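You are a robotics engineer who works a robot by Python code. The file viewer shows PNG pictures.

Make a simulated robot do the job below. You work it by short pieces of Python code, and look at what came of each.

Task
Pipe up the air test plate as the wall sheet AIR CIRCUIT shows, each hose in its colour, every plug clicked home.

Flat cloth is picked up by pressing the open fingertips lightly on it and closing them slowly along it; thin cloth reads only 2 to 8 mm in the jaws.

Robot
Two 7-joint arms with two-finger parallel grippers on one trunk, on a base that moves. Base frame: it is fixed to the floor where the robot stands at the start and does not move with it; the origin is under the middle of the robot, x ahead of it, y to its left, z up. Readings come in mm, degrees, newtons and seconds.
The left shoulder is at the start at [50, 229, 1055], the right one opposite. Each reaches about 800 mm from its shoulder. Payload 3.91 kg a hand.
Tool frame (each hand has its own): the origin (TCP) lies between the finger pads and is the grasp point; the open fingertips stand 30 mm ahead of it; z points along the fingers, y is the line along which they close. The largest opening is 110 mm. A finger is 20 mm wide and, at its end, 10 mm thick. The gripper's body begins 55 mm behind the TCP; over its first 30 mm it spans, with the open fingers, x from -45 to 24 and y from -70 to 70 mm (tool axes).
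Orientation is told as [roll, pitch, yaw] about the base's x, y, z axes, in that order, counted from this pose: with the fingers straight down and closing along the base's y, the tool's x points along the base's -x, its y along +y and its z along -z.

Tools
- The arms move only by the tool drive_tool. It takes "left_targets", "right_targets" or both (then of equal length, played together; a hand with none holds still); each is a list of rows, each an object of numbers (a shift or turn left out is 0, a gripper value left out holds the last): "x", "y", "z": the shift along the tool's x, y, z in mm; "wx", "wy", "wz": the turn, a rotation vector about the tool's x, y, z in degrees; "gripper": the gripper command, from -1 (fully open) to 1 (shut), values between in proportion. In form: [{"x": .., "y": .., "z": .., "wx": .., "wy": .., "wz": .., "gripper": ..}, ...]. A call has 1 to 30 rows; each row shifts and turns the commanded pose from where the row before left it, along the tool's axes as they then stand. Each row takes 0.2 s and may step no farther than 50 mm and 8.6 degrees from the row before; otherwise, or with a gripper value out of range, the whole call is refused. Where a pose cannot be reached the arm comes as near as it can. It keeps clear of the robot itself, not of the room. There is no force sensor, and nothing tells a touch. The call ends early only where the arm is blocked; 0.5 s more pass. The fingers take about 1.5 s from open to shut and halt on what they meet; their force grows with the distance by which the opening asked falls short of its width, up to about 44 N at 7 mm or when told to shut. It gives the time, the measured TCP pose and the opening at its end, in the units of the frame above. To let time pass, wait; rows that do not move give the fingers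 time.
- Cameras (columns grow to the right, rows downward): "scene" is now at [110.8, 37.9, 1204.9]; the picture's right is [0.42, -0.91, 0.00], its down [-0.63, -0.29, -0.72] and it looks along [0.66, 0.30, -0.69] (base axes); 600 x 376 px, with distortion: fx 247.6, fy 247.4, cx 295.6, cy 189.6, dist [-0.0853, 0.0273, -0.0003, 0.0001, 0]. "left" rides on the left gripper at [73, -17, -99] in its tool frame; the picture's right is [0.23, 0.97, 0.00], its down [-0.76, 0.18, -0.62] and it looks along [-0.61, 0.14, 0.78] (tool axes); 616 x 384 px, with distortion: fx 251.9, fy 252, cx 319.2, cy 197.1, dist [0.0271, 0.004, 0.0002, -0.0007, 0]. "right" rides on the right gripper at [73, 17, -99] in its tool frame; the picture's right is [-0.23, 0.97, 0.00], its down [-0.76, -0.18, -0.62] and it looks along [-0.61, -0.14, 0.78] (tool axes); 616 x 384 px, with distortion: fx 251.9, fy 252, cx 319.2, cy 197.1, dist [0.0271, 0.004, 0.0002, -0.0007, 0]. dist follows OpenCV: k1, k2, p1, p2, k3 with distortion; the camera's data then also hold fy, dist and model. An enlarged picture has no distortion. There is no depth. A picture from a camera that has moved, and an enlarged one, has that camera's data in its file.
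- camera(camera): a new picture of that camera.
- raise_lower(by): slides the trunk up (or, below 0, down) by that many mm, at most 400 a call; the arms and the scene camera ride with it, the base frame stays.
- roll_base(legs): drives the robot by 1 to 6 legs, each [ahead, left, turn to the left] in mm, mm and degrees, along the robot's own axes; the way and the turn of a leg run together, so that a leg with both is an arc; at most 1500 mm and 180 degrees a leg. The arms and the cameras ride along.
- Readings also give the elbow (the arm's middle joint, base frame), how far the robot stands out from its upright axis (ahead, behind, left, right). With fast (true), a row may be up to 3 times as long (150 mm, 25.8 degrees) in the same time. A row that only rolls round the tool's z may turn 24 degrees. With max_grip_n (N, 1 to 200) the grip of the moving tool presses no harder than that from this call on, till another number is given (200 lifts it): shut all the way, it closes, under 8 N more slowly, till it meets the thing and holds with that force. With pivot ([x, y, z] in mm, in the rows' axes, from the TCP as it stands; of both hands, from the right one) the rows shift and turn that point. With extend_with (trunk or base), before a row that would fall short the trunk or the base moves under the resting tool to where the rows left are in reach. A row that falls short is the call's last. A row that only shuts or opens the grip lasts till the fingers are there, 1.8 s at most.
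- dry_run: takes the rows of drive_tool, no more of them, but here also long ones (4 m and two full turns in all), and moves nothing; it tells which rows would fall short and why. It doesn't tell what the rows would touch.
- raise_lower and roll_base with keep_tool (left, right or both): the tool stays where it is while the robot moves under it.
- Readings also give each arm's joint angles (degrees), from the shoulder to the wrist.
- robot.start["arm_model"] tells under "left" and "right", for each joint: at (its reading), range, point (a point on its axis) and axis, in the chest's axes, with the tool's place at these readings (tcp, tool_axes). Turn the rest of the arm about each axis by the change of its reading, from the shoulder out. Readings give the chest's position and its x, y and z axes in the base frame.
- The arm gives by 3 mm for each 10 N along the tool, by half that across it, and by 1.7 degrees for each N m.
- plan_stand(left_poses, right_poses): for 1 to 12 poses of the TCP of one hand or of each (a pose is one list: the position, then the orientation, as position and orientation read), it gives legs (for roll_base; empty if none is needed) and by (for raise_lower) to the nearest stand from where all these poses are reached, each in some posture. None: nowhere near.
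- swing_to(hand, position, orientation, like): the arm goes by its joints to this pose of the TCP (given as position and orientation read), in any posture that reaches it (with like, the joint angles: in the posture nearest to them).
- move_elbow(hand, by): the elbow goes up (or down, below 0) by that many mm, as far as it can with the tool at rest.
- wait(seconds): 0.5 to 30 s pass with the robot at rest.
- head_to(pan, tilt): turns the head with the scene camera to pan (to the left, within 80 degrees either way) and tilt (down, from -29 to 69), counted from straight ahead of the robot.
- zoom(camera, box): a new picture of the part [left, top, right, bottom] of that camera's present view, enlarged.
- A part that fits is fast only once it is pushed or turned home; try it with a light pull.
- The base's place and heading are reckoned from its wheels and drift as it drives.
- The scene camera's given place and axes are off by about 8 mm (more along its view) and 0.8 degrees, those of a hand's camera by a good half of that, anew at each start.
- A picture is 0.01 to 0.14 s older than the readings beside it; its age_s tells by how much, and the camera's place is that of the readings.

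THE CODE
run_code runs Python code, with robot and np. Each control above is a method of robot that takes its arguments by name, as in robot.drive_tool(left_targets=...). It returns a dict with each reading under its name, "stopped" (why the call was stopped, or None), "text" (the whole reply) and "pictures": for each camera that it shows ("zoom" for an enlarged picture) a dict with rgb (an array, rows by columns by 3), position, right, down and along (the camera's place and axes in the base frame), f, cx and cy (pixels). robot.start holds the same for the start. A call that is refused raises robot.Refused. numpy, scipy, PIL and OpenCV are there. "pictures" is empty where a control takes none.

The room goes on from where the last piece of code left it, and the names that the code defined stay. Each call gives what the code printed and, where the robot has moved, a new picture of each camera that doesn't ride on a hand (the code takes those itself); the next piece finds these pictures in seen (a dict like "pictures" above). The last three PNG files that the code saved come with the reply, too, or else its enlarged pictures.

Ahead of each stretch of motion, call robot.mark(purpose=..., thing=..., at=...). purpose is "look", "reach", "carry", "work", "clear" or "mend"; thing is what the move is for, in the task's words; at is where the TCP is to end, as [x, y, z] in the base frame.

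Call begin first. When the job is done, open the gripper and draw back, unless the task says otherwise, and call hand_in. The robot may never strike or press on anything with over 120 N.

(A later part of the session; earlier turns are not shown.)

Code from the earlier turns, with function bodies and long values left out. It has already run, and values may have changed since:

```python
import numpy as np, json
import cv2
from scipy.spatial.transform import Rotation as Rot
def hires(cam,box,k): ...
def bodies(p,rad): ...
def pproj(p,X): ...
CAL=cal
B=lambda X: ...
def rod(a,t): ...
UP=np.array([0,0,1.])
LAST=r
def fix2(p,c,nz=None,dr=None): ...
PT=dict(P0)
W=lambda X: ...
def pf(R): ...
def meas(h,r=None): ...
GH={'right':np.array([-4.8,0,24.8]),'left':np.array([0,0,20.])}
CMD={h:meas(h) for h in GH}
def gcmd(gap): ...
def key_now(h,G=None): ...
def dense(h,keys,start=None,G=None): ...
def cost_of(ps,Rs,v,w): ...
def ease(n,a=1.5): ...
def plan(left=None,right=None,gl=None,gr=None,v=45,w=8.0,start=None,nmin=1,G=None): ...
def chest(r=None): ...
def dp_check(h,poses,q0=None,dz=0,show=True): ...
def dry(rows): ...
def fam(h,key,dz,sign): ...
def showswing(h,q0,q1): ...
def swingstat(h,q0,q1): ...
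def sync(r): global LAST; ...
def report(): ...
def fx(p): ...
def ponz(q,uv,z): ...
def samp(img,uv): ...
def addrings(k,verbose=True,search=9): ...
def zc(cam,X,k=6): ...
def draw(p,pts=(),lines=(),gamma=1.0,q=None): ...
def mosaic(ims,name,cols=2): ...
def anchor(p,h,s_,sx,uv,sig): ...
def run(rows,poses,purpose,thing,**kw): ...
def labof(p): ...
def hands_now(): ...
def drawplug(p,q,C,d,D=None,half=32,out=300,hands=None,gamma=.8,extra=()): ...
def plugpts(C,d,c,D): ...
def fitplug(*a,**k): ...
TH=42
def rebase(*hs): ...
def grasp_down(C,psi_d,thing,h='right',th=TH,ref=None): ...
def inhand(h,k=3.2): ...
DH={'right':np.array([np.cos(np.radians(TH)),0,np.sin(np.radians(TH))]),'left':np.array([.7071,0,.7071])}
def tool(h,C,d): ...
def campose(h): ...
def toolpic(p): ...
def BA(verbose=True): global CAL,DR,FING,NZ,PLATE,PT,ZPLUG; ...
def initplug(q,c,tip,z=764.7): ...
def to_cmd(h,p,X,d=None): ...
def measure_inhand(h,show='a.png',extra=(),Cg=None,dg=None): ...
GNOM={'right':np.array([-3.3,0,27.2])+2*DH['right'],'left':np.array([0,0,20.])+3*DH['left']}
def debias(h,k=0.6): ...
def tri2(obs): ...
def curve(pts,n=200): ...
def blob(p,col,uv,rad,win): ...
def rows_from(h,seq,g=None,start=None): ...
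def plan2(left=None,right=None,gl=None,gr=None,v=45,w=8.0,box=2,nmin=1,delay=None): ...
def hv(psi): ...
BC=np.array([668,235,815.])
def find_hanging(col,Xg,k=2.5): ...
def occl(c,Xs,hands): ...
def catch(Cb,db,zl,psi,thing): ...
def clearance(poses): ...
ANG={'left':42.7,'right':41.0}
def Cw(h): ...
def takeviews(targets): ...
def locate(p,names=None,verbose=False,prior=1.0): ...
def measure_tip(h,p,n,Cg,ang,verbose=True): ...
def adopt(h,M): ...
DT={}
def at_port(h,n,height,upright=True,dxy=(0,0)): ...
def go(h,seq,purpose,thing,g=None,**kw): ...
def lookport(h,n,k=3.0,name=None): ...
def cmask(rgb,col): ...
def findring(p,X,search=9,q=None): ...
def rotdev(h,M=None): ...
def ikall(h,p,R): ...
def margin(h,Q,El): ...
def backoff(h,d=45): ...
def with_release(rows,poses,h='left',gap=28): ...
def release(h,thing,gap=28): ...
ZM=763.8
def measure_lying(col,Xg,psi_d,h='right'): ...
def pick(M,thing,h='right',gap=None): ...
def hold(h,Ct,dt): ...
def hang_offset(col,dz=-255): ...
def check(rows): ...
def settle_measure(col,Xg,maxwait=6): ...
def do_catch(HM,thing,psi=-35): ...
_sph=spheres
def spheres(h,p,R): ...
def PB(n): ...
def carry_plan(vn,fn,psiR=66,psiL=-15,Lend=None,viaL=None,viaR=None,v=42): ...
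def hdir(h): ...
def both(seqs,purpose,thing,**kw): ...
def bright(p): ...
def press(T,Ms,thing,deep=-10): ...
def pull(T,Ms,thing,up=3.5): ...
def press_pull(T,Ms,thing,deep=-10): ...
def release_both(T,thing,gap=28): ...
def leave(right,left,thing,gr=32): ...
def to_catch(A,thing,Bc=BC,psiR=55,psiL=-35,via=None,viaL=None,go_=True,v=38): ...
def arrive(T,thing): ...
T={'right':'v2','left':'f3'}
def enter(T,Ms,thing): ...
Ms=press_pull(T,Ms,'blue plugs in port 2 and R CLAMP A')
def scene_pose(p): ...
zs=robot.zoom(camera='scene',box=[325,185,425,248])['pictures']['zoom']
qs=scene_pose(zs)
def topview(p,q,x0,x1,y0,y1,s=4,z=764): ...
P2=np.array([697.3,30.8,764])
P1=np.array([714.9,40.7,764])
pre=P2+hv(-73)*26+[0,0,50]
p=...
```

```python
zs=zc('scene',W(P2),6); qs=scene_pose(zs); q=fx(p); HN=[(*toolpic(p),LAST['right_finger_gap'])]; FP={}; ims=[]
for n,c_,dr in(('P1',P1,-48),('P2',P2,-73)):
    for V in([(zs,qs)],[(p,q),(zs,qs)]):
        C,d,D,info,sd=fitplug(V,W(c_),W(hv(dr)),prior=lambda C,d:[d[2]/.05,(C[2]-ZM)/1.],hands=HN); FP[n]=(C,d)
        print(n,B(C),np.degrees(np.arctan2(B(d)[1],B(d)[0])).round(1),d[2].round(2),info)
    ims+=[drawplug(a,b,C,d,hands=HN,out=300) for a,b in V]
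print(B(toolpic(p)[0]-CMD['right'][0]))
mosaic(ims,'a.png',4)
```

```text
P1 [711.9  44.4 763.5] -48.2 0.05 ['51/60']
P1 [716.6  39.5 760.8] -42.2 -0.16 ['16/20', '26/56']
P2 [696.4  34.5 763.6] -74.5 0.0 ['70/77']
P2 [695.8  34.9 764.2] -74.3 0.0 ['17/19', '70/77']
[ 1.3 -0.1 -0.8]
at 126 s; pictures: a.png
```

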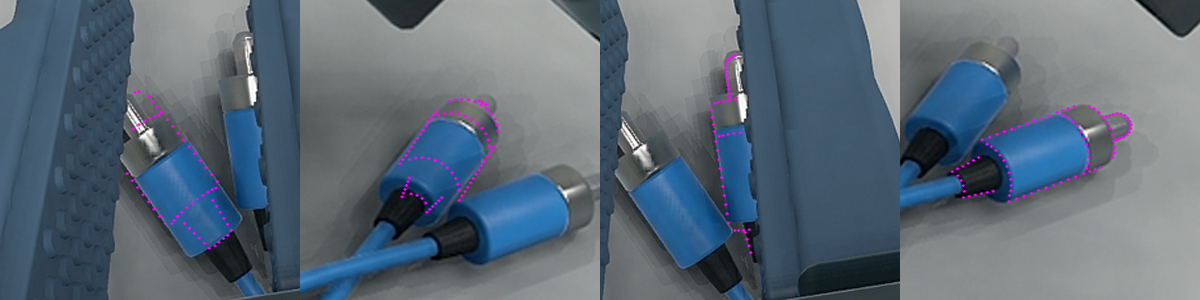

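```python
Cc,dc=to_cmd('right',p,*FP['P2']); c=B(Cc); c[2]=764.6; dB=hv(-74.3); psi=105.7; print(c)
rows,poses=plan2(right=[[*(c+dB*30+[0,0,18]),psi,-42],[*(c+dB*29),psi,-42]],v=20,gr=18)
run(rows,poses,'reach','blue hose plug (port 3)'); report()
def relook(col,Cg,dg,h='right'):
    p=zc(h,Cg+dg*6,2.6); q=fx(p); tp,tR=toolpic(p); HN=[(tp,tR,LAST[h+'_finger_gap'])]; out=[]
    for off in((0,0),(3,0),(-3,0),(0,2.5),(0,-2.5)):
        C,d,D,info,sd=fitplug([(p,q)],Cg+dg*off[0]+np.cross(UP,dg)*off[1],dg,prior=lambda C,d:[d[2]/.05,(C[2]-ZM)/2.5],hands=HN); out.append((int(info[0].split('/')[0]),C,d,info,sd))
    _,C,d,info,sd=max(out,key=lambda a:a[0]); e=(C-tp)@tR-GNOM[h]; dt=d@tR
    print('plug',B(C),'from grip point: along %.1f up %.1f side %.1f yaw %.1f'%(e@DH[h],e@[DH[h][2],0,-DH[h][0]],e[1],np.degrees(dt[1])),info,sd[:3])
    return dict(p=p,C=C,d=d,im=drawplug(p,q,C,d,hands=HN,out=385),e=e)
M2=relook('blue',*FP['P2']); mosaic([M2['p']['rgb'],M2['im']],'a.png')
```

```text
[694.6  35.1 764.6]
left G [612.9 466.8 871.6] pf [-24.6  44.9   0. ] dev [ 0.4 -2.   1.5] gap 44.3 q [ 67  34 -72 123  48 -69  41] el [333. 783. 955.]
right G [702.2   8.6 765.8] pf [105.9 -41.8   0.1] dev [-0.3  1.4  1.3] gap 17.5 q [ 100   65 -127  112   58  -97  -34] el [ 541.  -90. 1068.]
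t 127.3 chest [ 186.7  314.7 1054. ]
plug [695.3  33.1 764.4] from grip point: along -26.9 up -0.3 side -0.0 yaw 0.2 ['46/47'] [0.1 0.1 0.6]
at 127 s; pictures: scene, a.png
```

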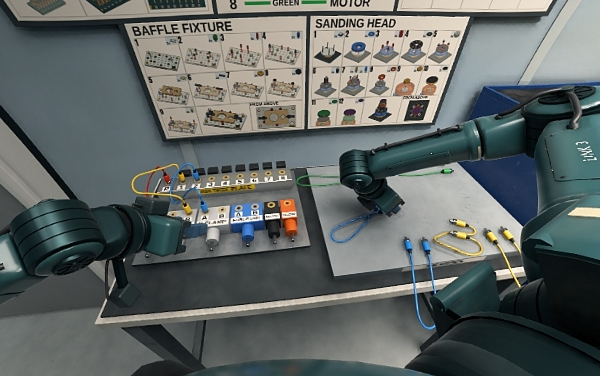

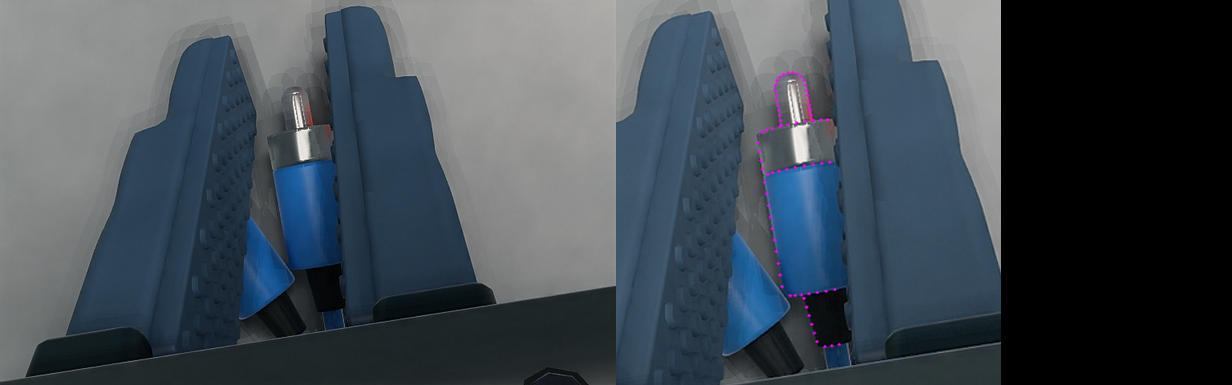

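```python
p_,R=CMD['right']; dW=R@DH['right']; dW[2]=0; dW/=np.linalg.norm(dW)
steps=[(5,18),(10,18),(13,24),(15,32),(18,40),(22,40),(26.9,40)]
seq=[(p_-dW*s_,R) for s_,g in steps]; rr=rows_from('right',seq)
for r_,(s_,g) in zip(rr,steps): r_['gripper']=gcmd(g)
run({'right_targets':rr},{'right':seq},'reach','blue hose plug (port 3)'); report()
M2=relook('blue',M2['C'],M2['d']); mosaic([M2['p']['rgb'],M2['im']],'a.png')
```

```text
left G [612.9 466.9 871.4] pf [-24.5  44.9   0. ] dev [ 0.4 -2.   1.3] gap 44.3 q [ 67  34 -72 123  48 -69  41] el [333. 783. 955.]
right G [695.1  32.  765.4] pf [105.7 -41.8  -0.1] dev [-0.1 -1.1  0.9] gap 40.3 q [  99   62 -126  113   61  -99  -30] el [ 556.  -77. 1067.]
t 129.2 chest [ 186.8  314.6 1054. ]
plug [692.3  37.5 764.9] from grip point: along -6.5 up -1.4 side 0.0 yaw -3.3 ['75/76'] [0.1 0.1 0.5]
at 129 s; pictures: scene, a.png
```

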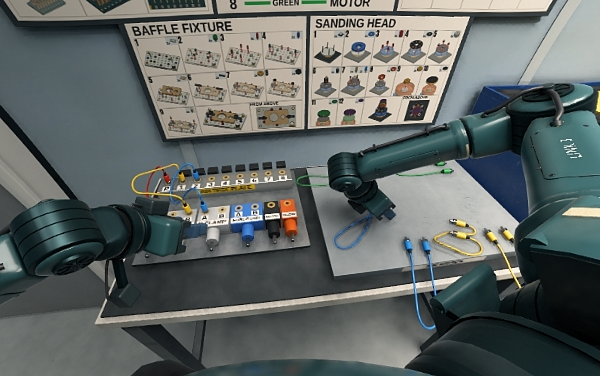

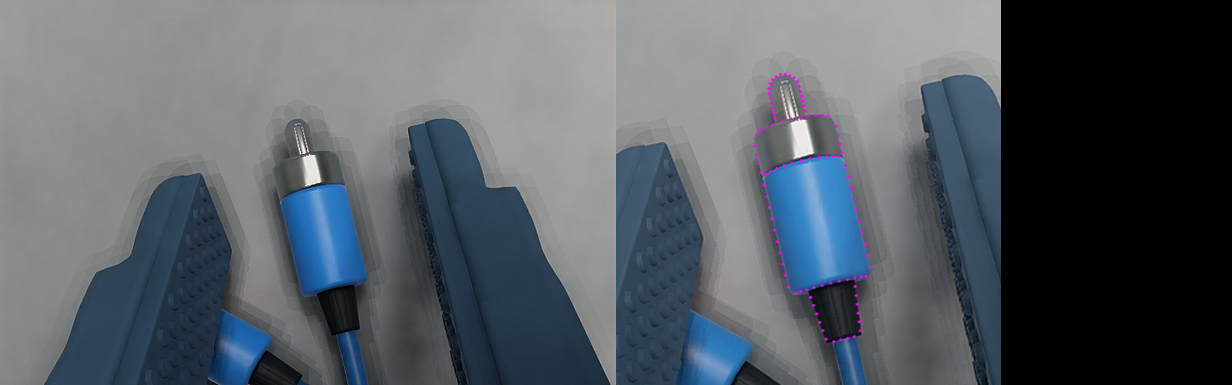

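```python
def finish_pick(M,thing,h='right',tol=1.2):
    e=M['e']; p_,R=CMD[h]; seq=[]
    if np.abs([e@DH[h]/2,e@[DH[h][2],0,-DH[h][0]],e[1]/2.5]).max()>tol: seq=[(p_+R@e*.6,R),(p_+R@e,R)]
    rr=rows_from(h,seq)+[{'gripper':1.0}]
    run({h+'_targets':rr},{h:seq+[seq[-1] if seq else CMD[h]]},'reach',thing); report()
    GH[h]=GNOM[h].copy(); Ct,dt,im=measure_inhand(h); hold(h,Ct,dt); return im
im=finish_pick(M2,'blue hose plug (port 3)')
mosaic([im,zc('scene',W([670,80,770]),5)['rgb']],'a.png')
```

```text
left G [612.7 467.  871.5] pf [-24.5  44.9   0. ] dev [ 0.2 -1.8  1.4] gap 44.3 q [ 67  34 -72 123  48 -69  41] el [333. 783. 955.]
right G [693.3  39.8 764.6] pf [105.8 -42.    0.1] dev [-0.1  0.5  1.4] gap 12.5 q [  98   60 -125  113   61  -99  -29] el [ 558.  -69. 1068.]
t 131.0 chest [ 186.5  314.8 1054. ]
right in hand [-6.5  0.1 23.5] along -5.4 up 0.6 angle 42.8 side 0.4 ['31/35'] [0.4 0.2 1.  1.1 1.4]
at 131 s; pictures: scene, a.png
```

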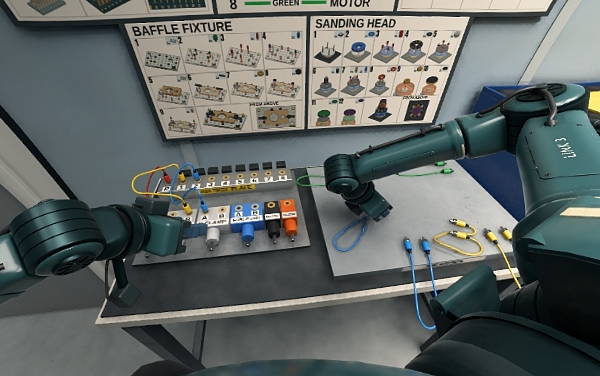

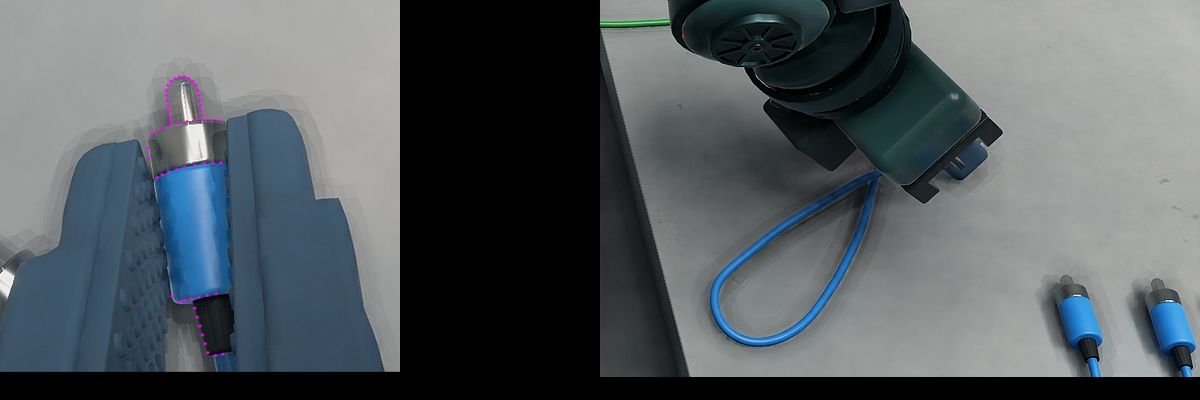

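```python
if to_catch([642,190,1072],'blue hose',via=[[695,40,860,100,-32],[700,40,975,78,15],[695,45,1082,58,46]]): HM=settle_measure('blue',W(BC))
```

```text
hand clearance 156 (row 22), plug distance max 443
left G [625.4 265.9 820.8] pf [-34.7  44.8   0. ] dev [ 2.4 -0.7  0.9] gap 44.3 q [ 64   2 -82 104  35 -69  45] el [421. 632. 916.]
right G [ 640.8  188.7 1071. ] pf [55.3 45.2  0. ] dev [-1.1 -1.4 -1.1] gap 12.5 q [130  90 -92 130 108 -74  10] el [ 432. -168. 1065.]
t 136.1 chest [ 186.7  315.2 1054.3]
swing 17.1 mm
not found [None, None, None]
at 145 s; pictures: scene, a.png
```

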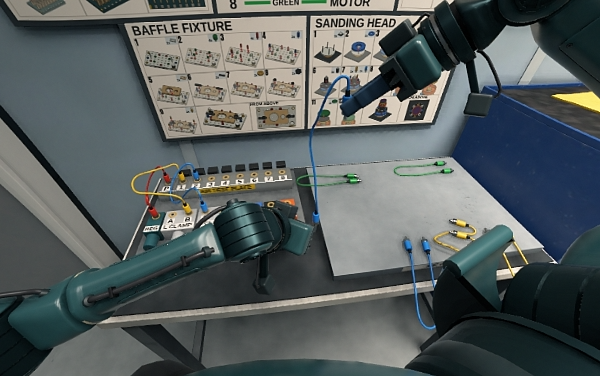

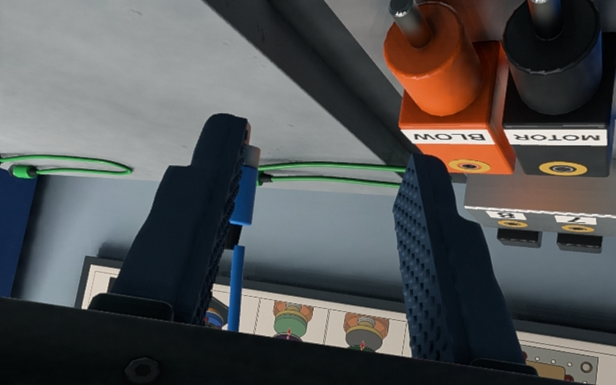

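```python
def hang_from_scene(col,Xg):
    zs=zc('scene',Xg,6); qs=scene_pose(zs); b=blob(zs,col,pproj(qs,Xg)[0],10,160); out=[]
    zl=zc('left',Xg,2.2); ql=fx(zl); V=[(zl,ql),(zs,qs)]
    for dz in(0,-4,4,-8,8,-12,12,-16,16):
        C,d,D,info,sd=fitplug(V,ponz(qs,b,Xg[2]+dz)[0],-UP,sd_=15,sC=8); out.append((sum(int(s_.split('/')[0]) for s_ in info)-.5*sum(int(s_.split('/')[1]) for s_ in info),C,d,info,sd))
    _,C,d,info,sd=max(out,key=lambda a:a[0]); print('hanging',B(C),B(d)*100,info,sd)
    mosaic([drawplug(p,q,C,d,out=385) for p,q in V],'a.png',2); return C,d,zl
HM=hang_from_scene('blue',W([660,220,815]))
```

```text
hanging [647.4 223.2 822.6] [ -7.1  -0.1 -99.8] ['42/44', '73/77'] [0.2 0.1 0.1 0.6 0.4]
at 146 s; pictures: a.png
```

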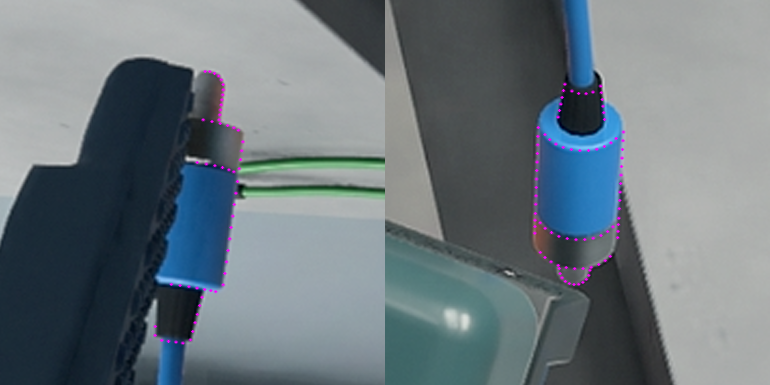

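```python
def catch(Cb,db,zl,psi,thing):
    Cc,dc=to_cmd('left',zl,Cb,db); c=B(Cc); dd=B(dc); tilt=np.degrees(np.arctan2(dd@hv(psi),-dd[2])); phi=45+np.clip(tilt,-8,12)*.7
    GH['left']=GNOM['left'].copy(); k=key_now('left'); al=(c-k[:3])@hv(psi); print('catch at',c,'tilt',round(tilt,1),'ahead',round(al))
    rows,poses=plan2(left=[[*(c-min(27,al*.75)*hv(psi)),psi,phi],[*c,psi,phi]],v=22,gl=(30,0.7))
    rows['left_targets'].append({'gripper':1.0}); poses['left'].append(poses['left'][-1])
    run(rows,poses,'reach',thing); report()
sync(robot.wait(seconds=0.5)); H2=hang_from_scene('blue',HM[0])
if np.linalg.norm(H2[0]-HM[0])<3: do_catch(H2,'blue hose, second plug')
HM=H2
```

```text
hanging [647.7 223.6 822.7] [ -6.7  -0.2 -99.8] ['45/50', '67/76'] [0.2 0.1 0.1 0.6 0.4]
catch at [647.6 223.6 823.1] tilt -3.0 ahead 44
left G [645.2 223.5 825.7] pf [-35.1  43.3  -0.1] dev [-2.5  0.   2.5] gap 12.6 q [ 66  -7 -82  92  38 -68  43] el [438. 588. 933.]
right G [ 640.7  188.7 1071.2] pf [55.4 45.2 -0.1] dev [-1.2 -1.4 -0.9] gap 12.5 q [131  90 -92 130 109 -74  10] el [ 432. -168. 1065.]
t 148.8 chest [ 186.8  315.3 1054.1]
left in hand [ 3.1 -0.2 25. ] along 2.7 up -1.3 angle 40.3 side -0.1 ['55/56'] [0.8 0.2 0.4 1.5 0.5]
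right in hand [-6.4  0.1 23.2] along -0.1 up 0.3 angle 41.1 side 0.1 ['25/30'] [0.5 0.9 0.4 0.6 1.8]
at 149 s; pictures: scene, a.png
```

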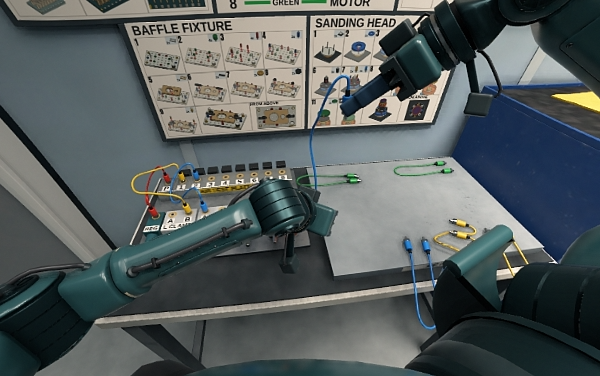

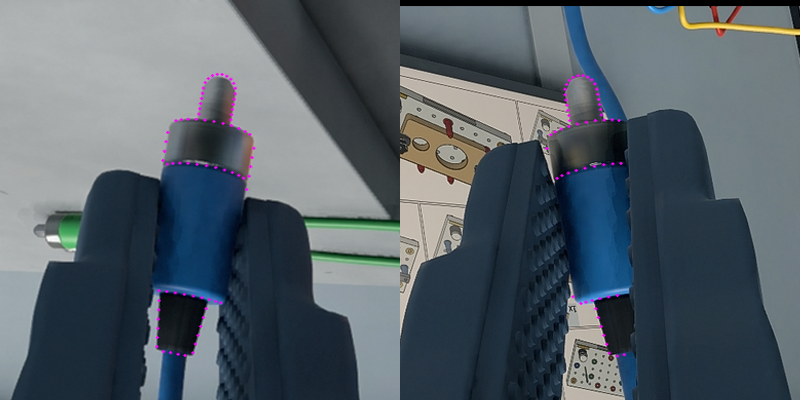

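```python
ANG['right']=41.5; DT['right']=np.array([np.cos(np.radians(41.5)),0,np.sin(np.radians(41.5))]); ANG['left']=42; DT['left']=np.array([np.cos(np.radians(42)),0,np.sin(np.radians(42))])
rows,poses=carry_plan('v3','f1',68,-8,viaL=[[640,320,860,-30,44],[655,500,865,-14,47],[690,553,840,-8,48]],viaR=[[690,260,1070,57,46],[770,370,1030,64,48],[845,440,920,68,48]])
for i in range(0,len(poses['left']),2): print(i,B(poses['left'][i][0]).round(),B(poses['right'][i][0]).round())
```

```text
hand clearance 109 (row 13), plug distance max 246 True
0 [634. 242. 848.] [ 637.  183. 1084.]
2 [629. 292. 870.] [ 676.  239. 1081.]
4 [627. 358. 881.] [ 723.  303. 1065.]
6 [630. 425. 883.] [ 770.  358. 1030.]
8 [639. 492. 883.] [813. 398. 975.]
10 [666. 543. 866.] [844. 429. 907.]
12 [712. 557. 844.] [858. 451. 845.]
at 149 s; pictures: scene
```

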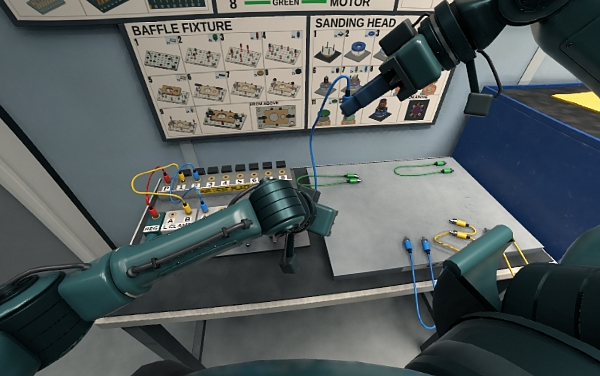

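```python
T={'right':'v3','left':'f1'}
Ms=arrive(T,'blue hose to port 3 and L CLAMP A')
```

```text
left G [741.1 553.2 819. ] pf [-8.2 48.   0.1] dev [ 2.1 -1.9 -2. ] gap 12.6 q [ 63  29 -70  96  39 -58  40] el [350. 758. 931.]
right G [868.7 474.  820.6] pf [67.8 48.8 -0. ] dev [ 0.6 -1.5 -0.5] gap 12.5 q [ 84  28 -99  62 111 -31 -26] el [ 619.   95. 1023.]
t 152.1 chest [ 186.4  314.6 1052.9]
right ['v0', 'v1', 'v2', 'v3', 'v4'] slip [ 0.2  0.  -0.3] ang 40.5 ['26/29'] | collar-port [-0.4 -1.8 22.3] | tool-cmd [-0.2 -1.4  0.2] read-cmd [ 0.6 -1.5 -0.5] gap 12.5
left ['f0', 'v0', 'f1', 'f2', 'f3', 'v4'] slip [-0.1 -0.2  0.2] ang 40.9 ['48/56'] | collar-port [ 1.5 -0.9 20.3] | tool-cmd [ 1.7 -0.7 -1.6] read-cmd [ 2.1 -1.9 -2. ] gap 12.6
at 152 s; pictures: scene, a.png
```

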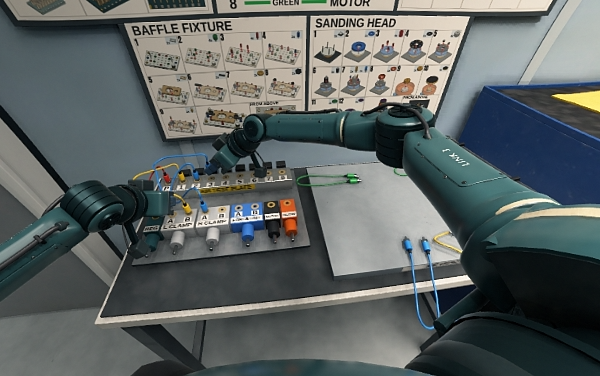

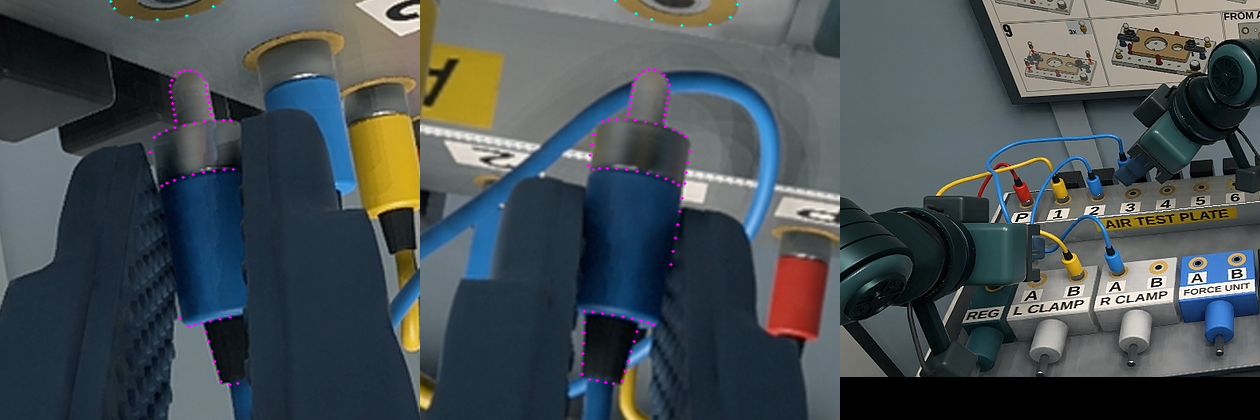

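```python
def enter(T,Ms,thing):
    seqs={}
    for h,n in T.items():
        adopt(h,Ms[h]); h0=Ms[h]['collar'][2]; prof=[(14,1.1),(10,1.1),(7,1.3),(4.5,1.6),(2.5,1.4)] if h=='right' else [(14,1.2),(10,1.2),(7,1.3),(5,1.4),(3.5,1.3)]
        seqs[h]=[at_port(h,n,z,dxy=-e*hdir(h)) for z,e in [(h0-3,prof[0][1])]+[a for a in prof if a[0]<h0-5]]
    both(seqs,'work',thing); out={h:lookport(h,n,k=2.2) for h,n in T.items()}; print([rotdev(h,out[h]) for h in T])
    mosaic([bright(zc(h,PT[n]+UP*3,6))[60:330,130:490] for h,n in T.items()],'a.png'); return out
Ms=enter(T,Ms,'blue plugs into port 3 and L CLAMP A')
```

```text
right ['v0', 'v1', 'v3', 'v4'] slip [-0.   0.1 -0.1] ang 40.5 ['32/34'] | collar-port [-0.8 -1.7  7. ] | tool-cmd [-0.1 -0.4  4.4] read-cmd [-0.  -0.9  4.8] gap 12.5
left ['f0', 'v0', 'f1', 'f2', 'f3', 'v4'] slip [-0.1  0.1  0.2] ang 40.1 ['42/49'] | collar-port [-1.6  0.1  6.7] | tool-cmd [-0.8 -0.   3.1] read-cmd [ 0.1 -1.3  3.6] gap 12.6
[(array([-0.2, -0. ,  0.1]), array([-0. ,  0.1,  0.1])), (array([-0.1, -0.8, -0.1]), array([ 0.1, -0.8, -0. ]))]
at 154 s; pictures: scene, a.png
```

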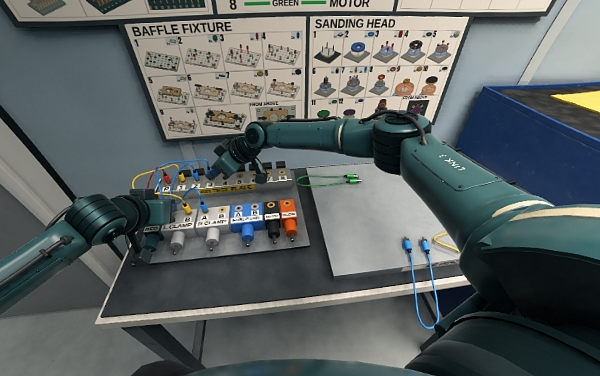

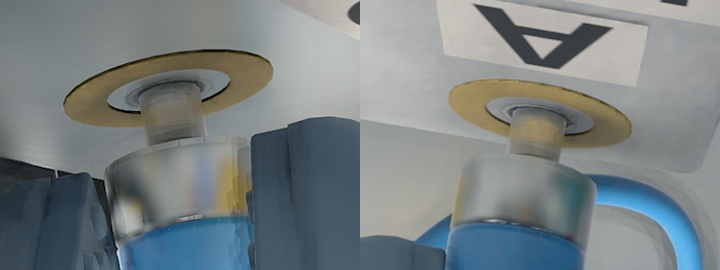

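```python
Ms=press_pull(T,Ms,'blue plugs in port 3 and L CLAMP A')
```

```text
right ['v3', 'v4'] slip [-0.6 -0.   0.6] ang 41.2 ['31/34'] | collar-port [-0.2 -0.6  0.2] | tool-cmd [-0.2 -0.6  9.9] read-cmd [-0.3 -0.7 10. ] gap 12.5
left ['f0', 'v0', 'f1', 'f2', 'f3', 'v4'] slip [0.2 0.1 0.1] ang 38.9 ['39/55'] | collar-port [-2.   0.2  0.1] | tool-cmd [-2.   0.3 10. ] read-cmd [-0.7 -0.8  8.6] gap 12.6
right ['v0', 'v1', 'v3', 'v4'] slip [-0.2  0.   0.2] ang 40.8 ['34/35'] | collar-port [-0.1 -0.8  0.2] | tool-cmd [ 0.3 -0.2 -4. ] read-cmd [ 0.3 -0.8 -4. ] gap 12.5
left ['f0', 'v0', 'f1', 'f2', 'f3'] slip [0.2 0.1 0.1] ang 38.9 ['39/55'] | collar-port [-1.9  0.2  0.1] | tool-cmd [-0.2 -0.  -3.2] read-cmd [ 0.1 -0.3 -3.4] gap 12.6
HOLDS [(array([-0.2,  0.9,  0.2]), array([-0.1,  0.9,  0.3])), (array([ 0.2, -0.3, -0.1]), array([ 0.2, -0.2, -0.1]))]
at 156 s; pictures: scene, a.png
```

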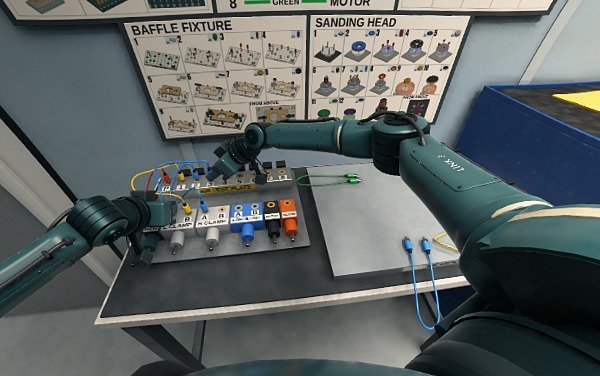

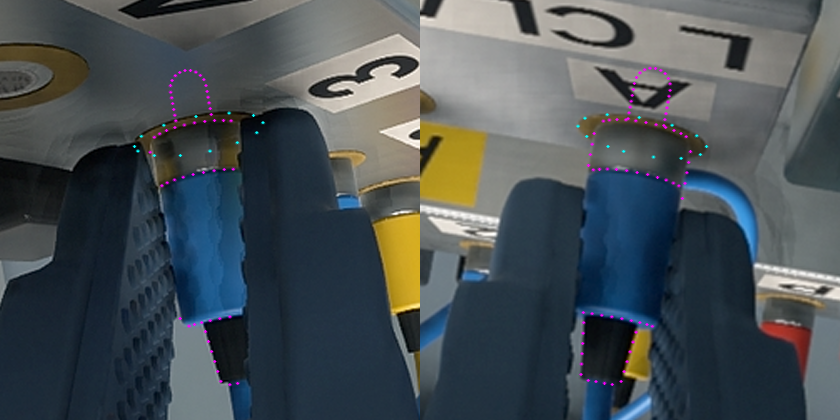

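```python
def tryseq(keys,dz=0,h='right',**kw):
    k0=key_now(h); keys=[[k[0],k[1],k[2]-dz,*k[3:]] for k in keys]
    rows,poses=plan2(**{h:keys},box=1,**kw); t=dry(rows); return t[0],t[1][:230]
y2a=np.array([620,-143,764.]); y1l=np.array([579,-182,764.]); b1l=np.array([580,26,764.])
_G=GH['right'].copy(); GH['right']=GNOM['right'].copy()
for dz in(0,80,160):
    print('dz',dz)
    A=[[640,192,1072,55,45]]
    print(' y2 +',tryseq([backoff('right'),[780,250,920,85,20],[680,-60,900,170,-30],[*(y2a+[0,0,55]),238,-42],[*y2a,238,-42],[625,-140,870,225,-30],[640,-120,980,150,15],[660,-80,1085,80,46]]+A,dz))
    print(' y2 -',tryseq([backoff('right'),[780,250,920,50,20],[680,-40,900,-50,-30],[*(y2a+[0,0,55]),-122,-42],[*y2a,-122,-42],[625,-140,870,-110,-30],[640,-120,980,-40,15],[660,-80,1085,30,46]]+A,dz))
    print(' y1 +',tryseq([backoff('right'),[780,250,920,85,20],[680,-80,900,140,-30],[*(y1l+[0,0,55]),181,-42],[*y1l,181,-42],[590,-180,870,170,-30],[610,-170,980,120,15],[640,-130,1085,75,46]]+A,dz))
GH['right']=_G
```

```text
dz 0
 y2 + (60, 'right hand would fall short: row 12, 13, 14, 15, 16, 17, 18, 19 (row 12: joint 7 at its end (1 is at the shoulder); short by 27.0 mm and 15.0 degrees; another posture of the arm reaches the last pose; with extend_with the robot lo')
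 y2 - (61, 'every row is in reach')
 y1 + (49, 'right hand would fall short: row 11 (row 11: joint 7 at its end (1 is at the shoulder); short by 18.0 mm and 3.0 degrees; another posture of the arm reaches the last pose; with extend_with the robot looks for a place from which th')
dz 80
 y2 + (60, 'every row is in reach')
 y2 - (62, 'every row is in reach')
 y1 + (49, 'every row is in reach')
dz 160
 y2 + (62, 'every row is in reach')
 y2 - (63, 'every row is in reach')
 y1 + (51, 'every row is in reach')
at 156 s; pictures: scene
```

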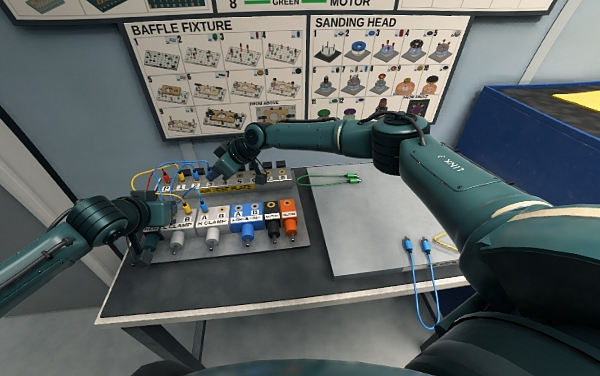

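```python
def trunk(by,thing):
    robot.mark(purpose='reach',thing=thing,at=[float(v) for v in CMD['right'][0]+UP*by]); c0=np.array(LAST['chest position']); sync(robot.raise_lower(by=by))
    for h in CMD: CMD[h]=(CMD[h][0]+UP*by,CMD[h][1]); debias(h)
release_both(T,'blue plugs')
kL=key_now('left'); kR=key_now('right')
rows,poses=plan2(right=[[*(kR[:3]-hv(kR[3])*60+[0,0,15]),kR[3],kR[4]]],left=[[*(kL[:3]-hv(kL[3])*70+[0,0,15]),kL[3],kL[4]]],box=2)
run(rows,poses,'clear','blue plugs')
trunk(100,'yellow hose plug (port 4)'); report()
if leave([[780,250,940,45,20],[680,-40,900,-50,-30],[*(y2a+[0,0,55]),-122,-42]],[[612,450,870,-25,45]],'yellow hose plug (port 4)',gr=26):
    ML_=measure_lying('yellow',W(y2a),58); mosaic([ML_['p']['rgb'][:,100:500],ML_['im'],zc('scene',W([800,540,830]),3.5)['rgb'][:,100:520]],'a.png',3)
```

```text
left G [666.7 566.9 915.9] pf [-8.  49.3 -0.1] dev [-0.1  0.1 -0.4] gap 28.5 q [ 58  40 -71 113  33 -60  47] el [ 291.  797. 1028.]
right G [845.1 421.9 909.5] pf [68.  49.1  0.1] dev [-0.1  0.6 -0.1] gap 27.6 q [  85   39 -101   76  107  -28  -23] el [ 609.   36. 1131.]
t 159.2 chest [ 186.5  313.8 1154.6]
hand clearance 197 (row 0), plug distance max 595
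left G [611.4 450.8 871.2] pf [-24.5  45.2  -0.3] dev [-0.6  0.8  1.2] gap 44.6 q [ 54  32 -78 118  32 -60  42] el [315. 764. 996.]
right G [ 618.3 -143.9  821.1] pf [-122.4  -41.8   -0.1] dev [-1.8 -0.8  2.2] gap 25.5 q [ 106  121 -126   85  129  -60   89] el [ 276. -187. 1101.]
t 165.5 chest [ 186.4  313.9 1154.9]
plug [ 623.5 -134.9  764.3] dir 56.4 rise 1.5 ['70/71'] [0.1 0.3 0.8 0.4 1.5] pic-cmd [-0.7  0.6 -0.1]
at 165 s; pictures: scene, a.png
```

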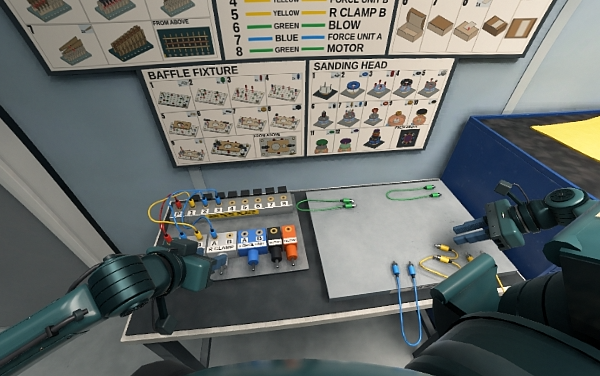

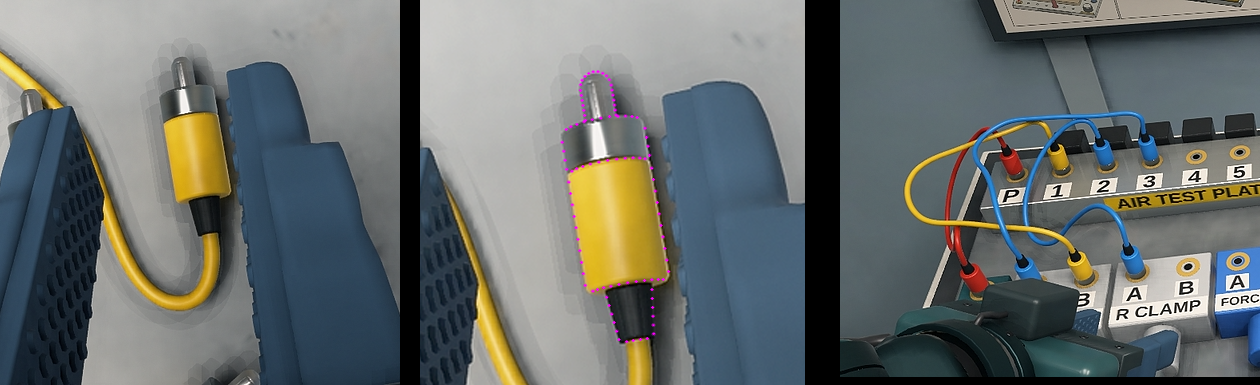

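```python
def pick(M,col,thing,h='right',gap=None):
    GH[h]=GNOM[h].copy(); Cc,dc=to_cmd(h,M['p'],M['C'],M['d']); c=B(Cc); c[2]=.6*c[2]+.4*ZM; dB=B(dc); k=key_now(h)
    psi=np.degrees(np.arctan2(dB[1],dB[0]))+180; psi-=360*round((psi-k[3])/360); print('pick at',c,round(psi,1))
    rows,poses=plan2(**{h:[[c[0],c[1],c[2]+20,psi,-TH],[*c,psi,-TH]]},v=22,gr=gap)
    if not check(rows): return None
    run(rows,poses,'reach',thing)
    M2=relook(col,M['C'],M['d'])
    if np.linalg.norm(M2['e'])>6: mosaic([M2['p']['rgb'],M2['im']],'a.png'); print('too far off'); return M2
    im=finish_pick(M2,thing); mosaic([im],'a.png',1); return M2
M2=pick(ML_,'yellow','yellow hose plug (port 4)',gap=22)
```

```text
pick at [ 624.1 -135.4  764.2] -123.4
plug [ 624.1 -135.7  764.9] from grip point: along -1.2 up -0.3 side -1.6 yaw 0.6 ['70/72'] [0.1 0.2 0.5]
left G [611.2 450.9 871.3] pf [-24.5  45.3  -0.3] dev [-0.7  0.1  0.3] gap 44.6 q [ 54  32 -78 118  32 -60  42] el [313. 765. 998.]
right G [ 625.3 -136.4  765.4] pf [-123.6  -42.1   -0.1] dev [ 1.1 -1.   1.2] gap 12.2 q [ 116  118 -142   79  133  -54   83] el [ 299. -184. 1080.]
t 167.3 chest [ 185.5  315.1 1154.6]
right in hand [-4.2  0.2 26.2] along -1.8 up 0.1 angle 40.5 side -0.4 ['31/34'] [0.1 0.3 0.7 0.4 1.5]
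at 167 s; pictures: scene, a.png
```

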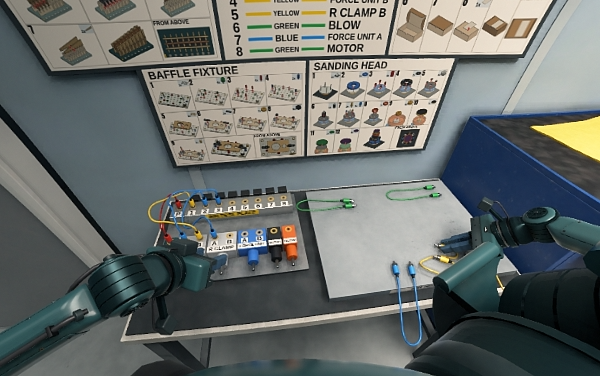

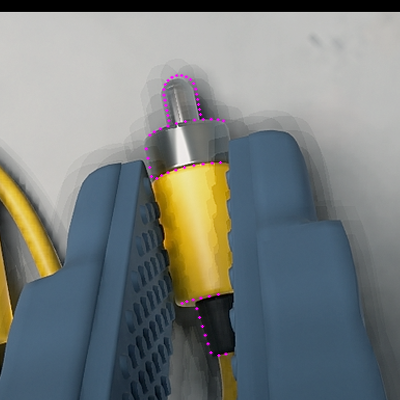

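```python
if to_catch([648,197,1072],'yellow hose',via=[[632,-130,870,-110,-30],[645,-115,980,-45,15],[665,-90,1085,20,46],[665,50,1085,50,46]]): HM=settle_measure('yellow',W(BC))
```

```text
hand clearance 157 (row 34), plug distance max 596
left G [622.8 264.9 820.4] pf [-35.1  44.8  -0. ] dev [-0.1 -1.7  0.5] gap 44.6 q [ 51   3 -86  96  23 -59  42] el [384. 624. 962.]
right G [ 645.8  198.8 1069.5] pf [55.4 45.  -0.2] dev [-2.2  1.7 -2.5] gap 12.2 q [105  96 -88 138  95 -58   8] el [ 405. -179. 1152.]
t 175.4 chest [ 187.7  315.1 1154.8]
not found [None, None, None]
at 179 s; pictures: scene, a.png
```

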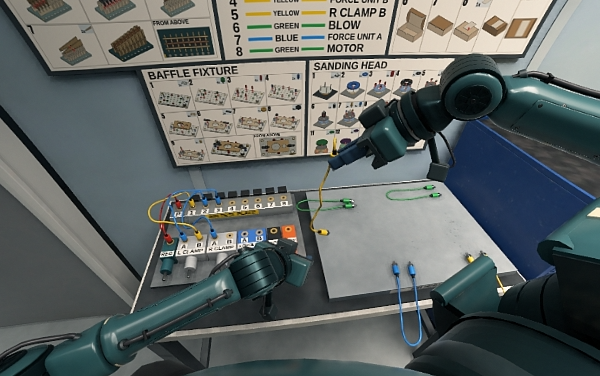

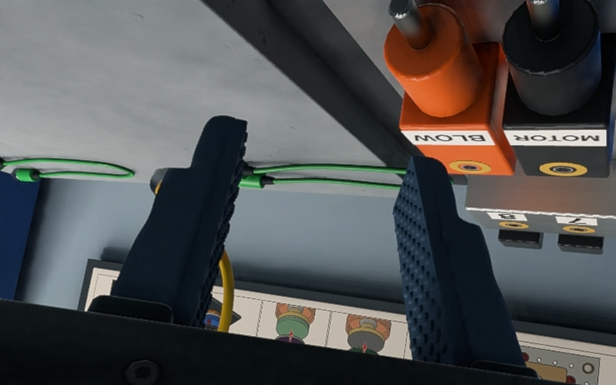

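```python
zs=robot.zoom(camera='scene',box=[270,205,370,268])['pictures']['zoom']; zs['cam']='scene'
zw=robot.zoom(camera='scene',box=[230,125,430,250])['pictures']['zoom']
zl=hires('left',[150,120,350,280],3.5)
mosaic([zs['rgb'],zw['rgb'],zl['rgb']],'a.png',2)
```

```text
at 186 s; pictures: a.png
```

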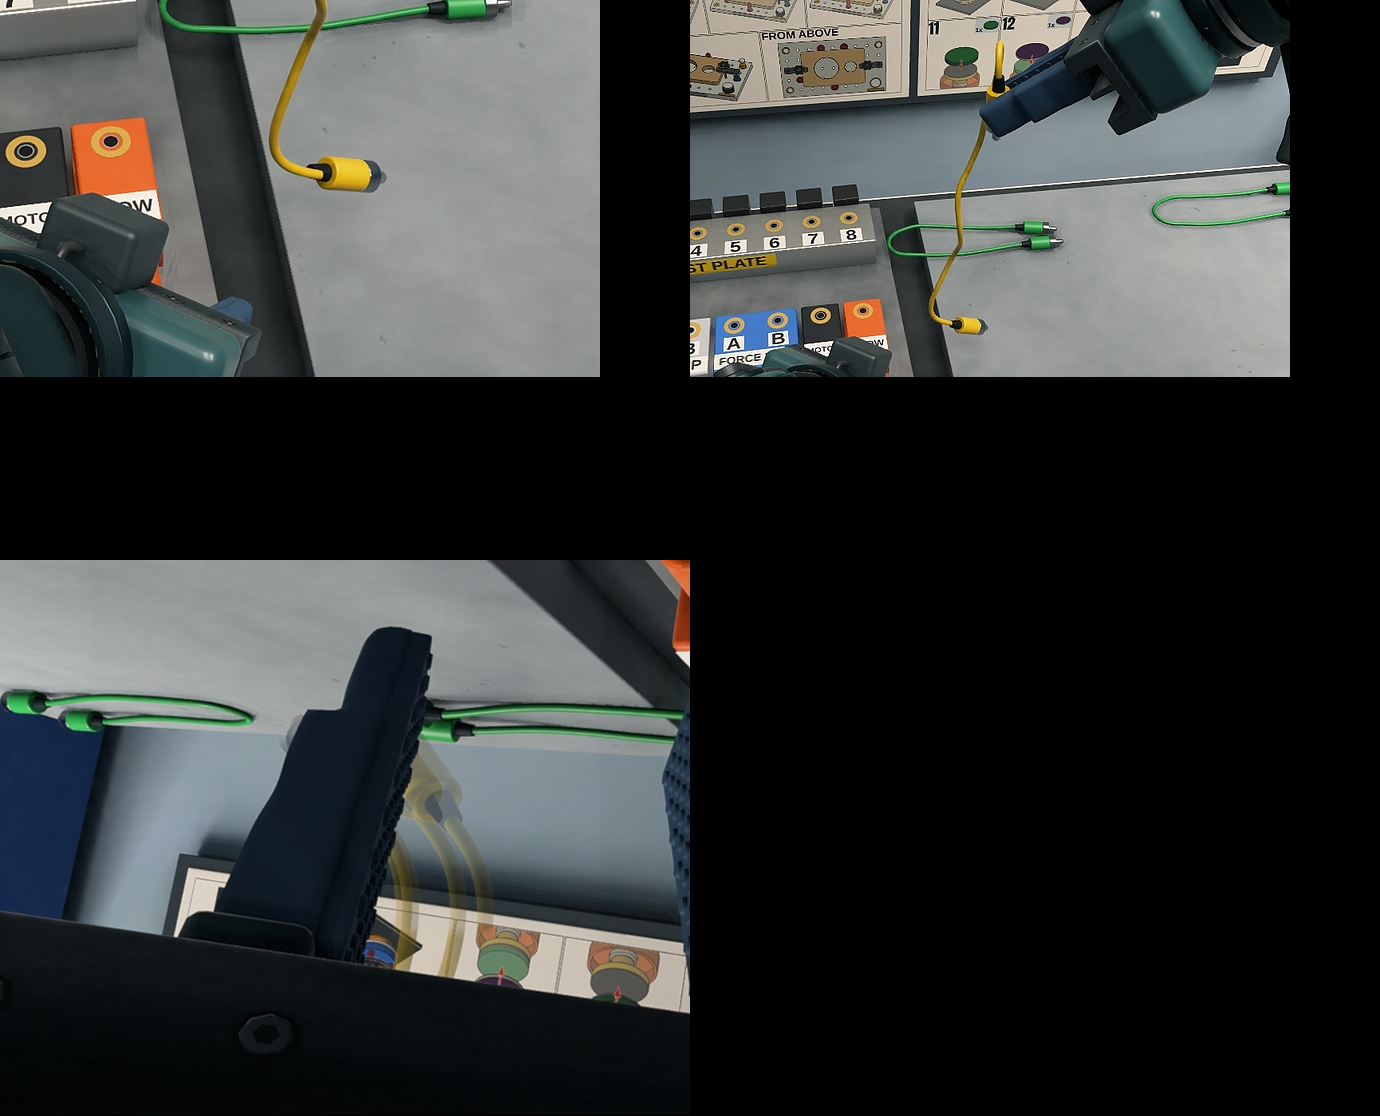

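```python
robot.mark(purpose='reach',thing='yellow hose, second plug',at=[float(v) for v in CMD['left'][0]])
sync(robot.drive_tool(left_targets=[{'gripper':gcmd(84)}])); sync(robot.wait(seconds=6))
Xg=W([680,200,835])
for i in range(5):
    zl=zc('left',Xg,2.5); print(blob(zl,'yellow',pproj(fx(zl),Xg)[0],12,200))
zs=zc('scene',Xg,6); mosaic([zl['rgb'],zs['rgb']],'a.png')
```

```text
[248.2 142.6]
[250.4 142.8]
[250.4 142.8]
[250.4 142.8]
[250.4 142.8]
at 196 s; pictures: scene, a.png
```

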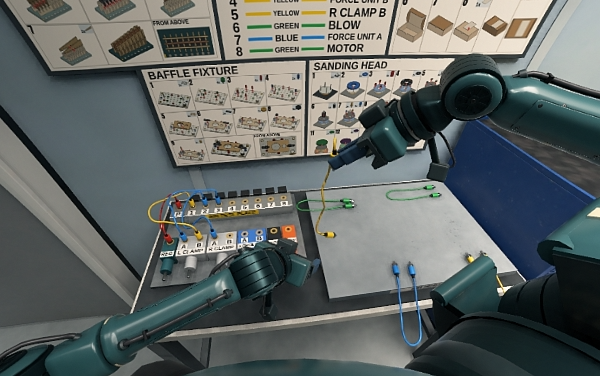

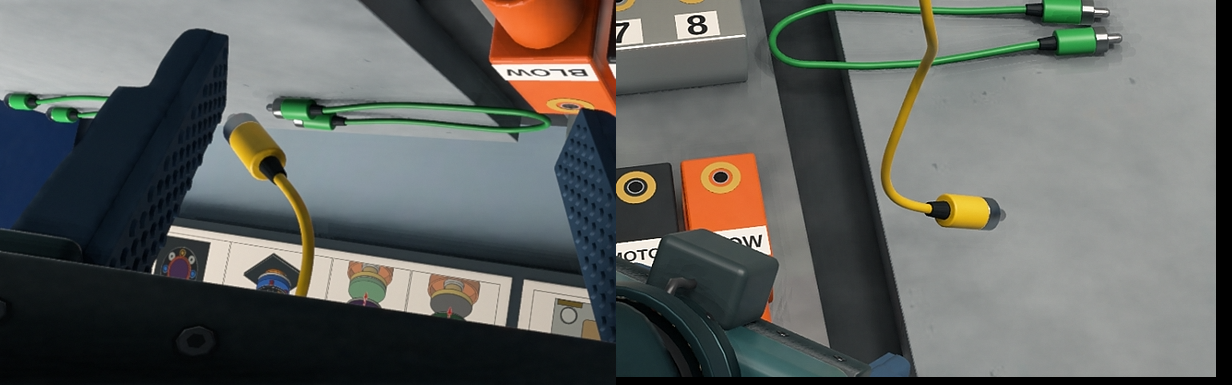

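```python
ql=fx(zl); qs=scene_pose(zs); V=[(zl,ql),(zs,qs)]
X,e=tri2([(ql,(253,145)),(qs,(965-616,212))]); Xr,e2=tri2([(ql,(279,177)),(qs,(926-616,209))]); print(B(X),e,B(Xr),e2)
C,d,D,info,sd=fitplug(V,X,X-Xr,sd_=15); print(B(C),B(d)*100,info,sd)
mosaic([drawplug(p,q,C,d,out=385) for p,q in V],'a.png'); HM=(C,d,zl)
def R_for(d,gam,ang=45):
    """tool orientation with plug direction d at in-hand angle ang; gam turns it about d"""
    a=np.cross(UP,d); a/=np.linalg.norm(a); y=rod(d,np.radians(gam))@a; u=np.cross(y,d); t=np.radians(ang)
    x=np.cos(t)*d+np.sin(t)*u; z=np.sin(t)*d-np.cos(t)*u
    return np.c_[x,np.cross(z,x),z]
c_,Rc=chest()
for gam in range(-180,180,20):
    R=R_for(d,gam); p_=C-R@GNOM['left']; o=ikall('left',(p_-c_)@Rc,Rc.T@R); m=-99 if o is None else np.where(o[0][:,5]<0,margin('left',*o),-99).max()
    S,r_=_sph('left',p_,R); Rl=CMD['left'][1]
    print(gam,np.round(pf(R)),'margin',round(m),'turn',round(np.degrees(Rot.from_matrix(Rl.T@R).magnitude())),'lowest',round((S[:,2]-r_).min()),'cam',B(S[-1]).round(),'wrist',B(S[-2]).round())
```

```text
[673.7 177.2 820.3] 0.027444390915663718 [668.8 196.1 831.9] 0.054671854199205415
[673.3 180.1 822.3] [ 22.  -83.  -51.3] ['68/76', '60/77'] [0.1 0.1 0.1 0.4 0.4]
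-180 [105. -14.  -0.] margin -17 turn 145 lowest 809 cam [703. 141. 970.] wrist [ 659.  232. 1027.]
-160 [ 91. -12. -17.] margin -6 turn 128 lowest 808 cam [652. 129. 968.] wrist [ 609.  224. 1020.]
-140 [ 78.  -6. -34.] margin -1 turn 112 lowest 808 cam [603. 127. 950.] wrist [563. 225. 998.]
-120 [ 67.   3. -48.] margin 4 turn 96 lowest 807 cam [561. 135. 920.] wrist [525. 236. 964.]
-100 [ 59.  15. -61.] margin 9 turn 82 lowest 802 cam [532. 152. 880.] wrist [502. 256. 922.]
-80 [ 53.  28. -73.] margin 14 turn 70 lowest 783 cam [518. 176. 835.] wrist [495. 281. 878.]
-60 [ 50.  42. -85.] margin 14 turn 62 lowest 759 cam [523. 204. 791.] wrist [506. 310. 836.]
-40 [  51.   56. -101.] margin 15 turn 59 lowest 721 cam [544. 233. 753.] wrist [533. 338. 802.]
-20 [  63.   69. -125.] margin 9 turn 62 lowest 694 cam [581. 260. 726.] wrist [573. 362. 780.]
0 [105.  76. 180.] margin -99 turn 70 lowest 681 cam [627. 280. 713.] wrist [620. 379. 772.]
20 [147.  69. 125.] margin -99 turn 82 lowest 683 cam [678. 292. 715.] wrist [671. 388. 780.]
40 [159.  56. 101.] margin -99 turn 97 lowest 700 cam [728. 295. 732.] wrist [717. 387. 802.]
60 [160.  42.  85.] margin -99 turn 112 lowest 731 cam [769. 287. 763.] wrist [755. 376. 836.]
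80 [157.  28.  73.] margin -99 turn 129 lowest 771 cam [799. 270. 803.] wrist [778. 356. 878.]
100 [151.  15.  61.] margin -99 turn 146 lowest 802 cam [812. 246. 847.] wrist [785. 331. 922.]
120 [143.   3.  48.] margin -99 turn 163 lowest 807 cam [808. 217. 891.] wrist [774. 302. 964.]
140 [132.  -6.  34.] margin -99 turn 180 lowest 808 cam [786. 188. 929.] wrist [747. 274. 998.]
160 [119. -12.  17.] margin -99 turn 162 lowest 808 cam [750. 162. 957.] wrist [ 707.  250. 1020.]
at 196 s; pictures: a.png
```

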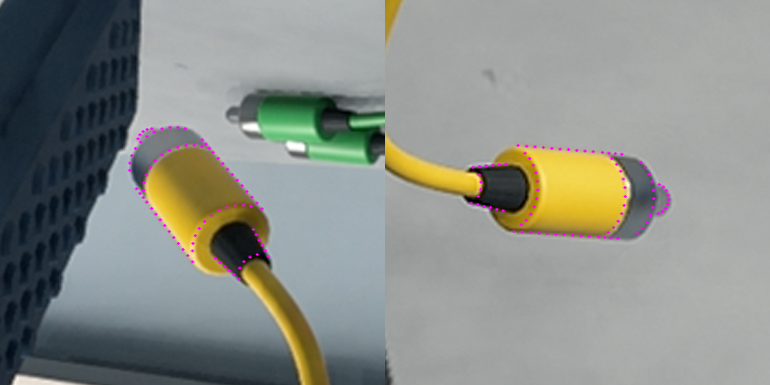

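```python
def slerp_seq(h,targets,v=30,w=8):
    seq=[]; p,R=CMD[h]; G=GH[h]
    for (g2,R2) in targets:
        g1=p+R@G; rv=Rot.from_matrix(R.T@R2).as_rotvec(); n=int(np.ceil(max(np.linalg.norm(g2-g1)/v,np.degrees(np.linalg.norm(rv))/w)))+1
        for u in ease(n,0.8)[0]:
            Ri_=R@Rot.from_rotvec(rv*u).as_matrix(); seq.append((g1+(g2-g1)*u-Ri_@G,Ri_))
        p,R=seq[-1]
    return seq
GH['left']=GNOM['left'].copy(); debias('left')
Cc,dc=to_cmd('left',zl,C,d); Rt=R_for(dc,-72); app=Rt@np.array([-.7071,0,.7071]); print(B(app))
seq=slerp_seq('left',[(Cc-app*38,Rt)],w=7.5); rows={'left_targets':rows_from('left',seq,48)}
print(len(seq),check(rows),clearance({'left':seq}),min((lambda S,r:(S[:,2]-r).min())(*_sph('left',*s_)) for s_ in seq))
print([np.round((Cc-p_)@R) for p_,R in seq])
```

```text
[1.  0.1 0.3]
10 True hand clearance 158 (row 0), plug distance max 261 766.4086013716292
[array([-57., -41.,  85.]), array([-45., -38.,  83.]), array([-36., -33.,  81.]), array([-29., -27.,  77.]), array([-23., -21.,  73.]), array([-20., -16.,  68.]), array([-19., -10.,  62.]), array([-20.,  -5.,  57.]), array([-22.,  -2.,  52.]), array([-25.,   0.,  49.])]
at 196 s; pictures: scene
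```

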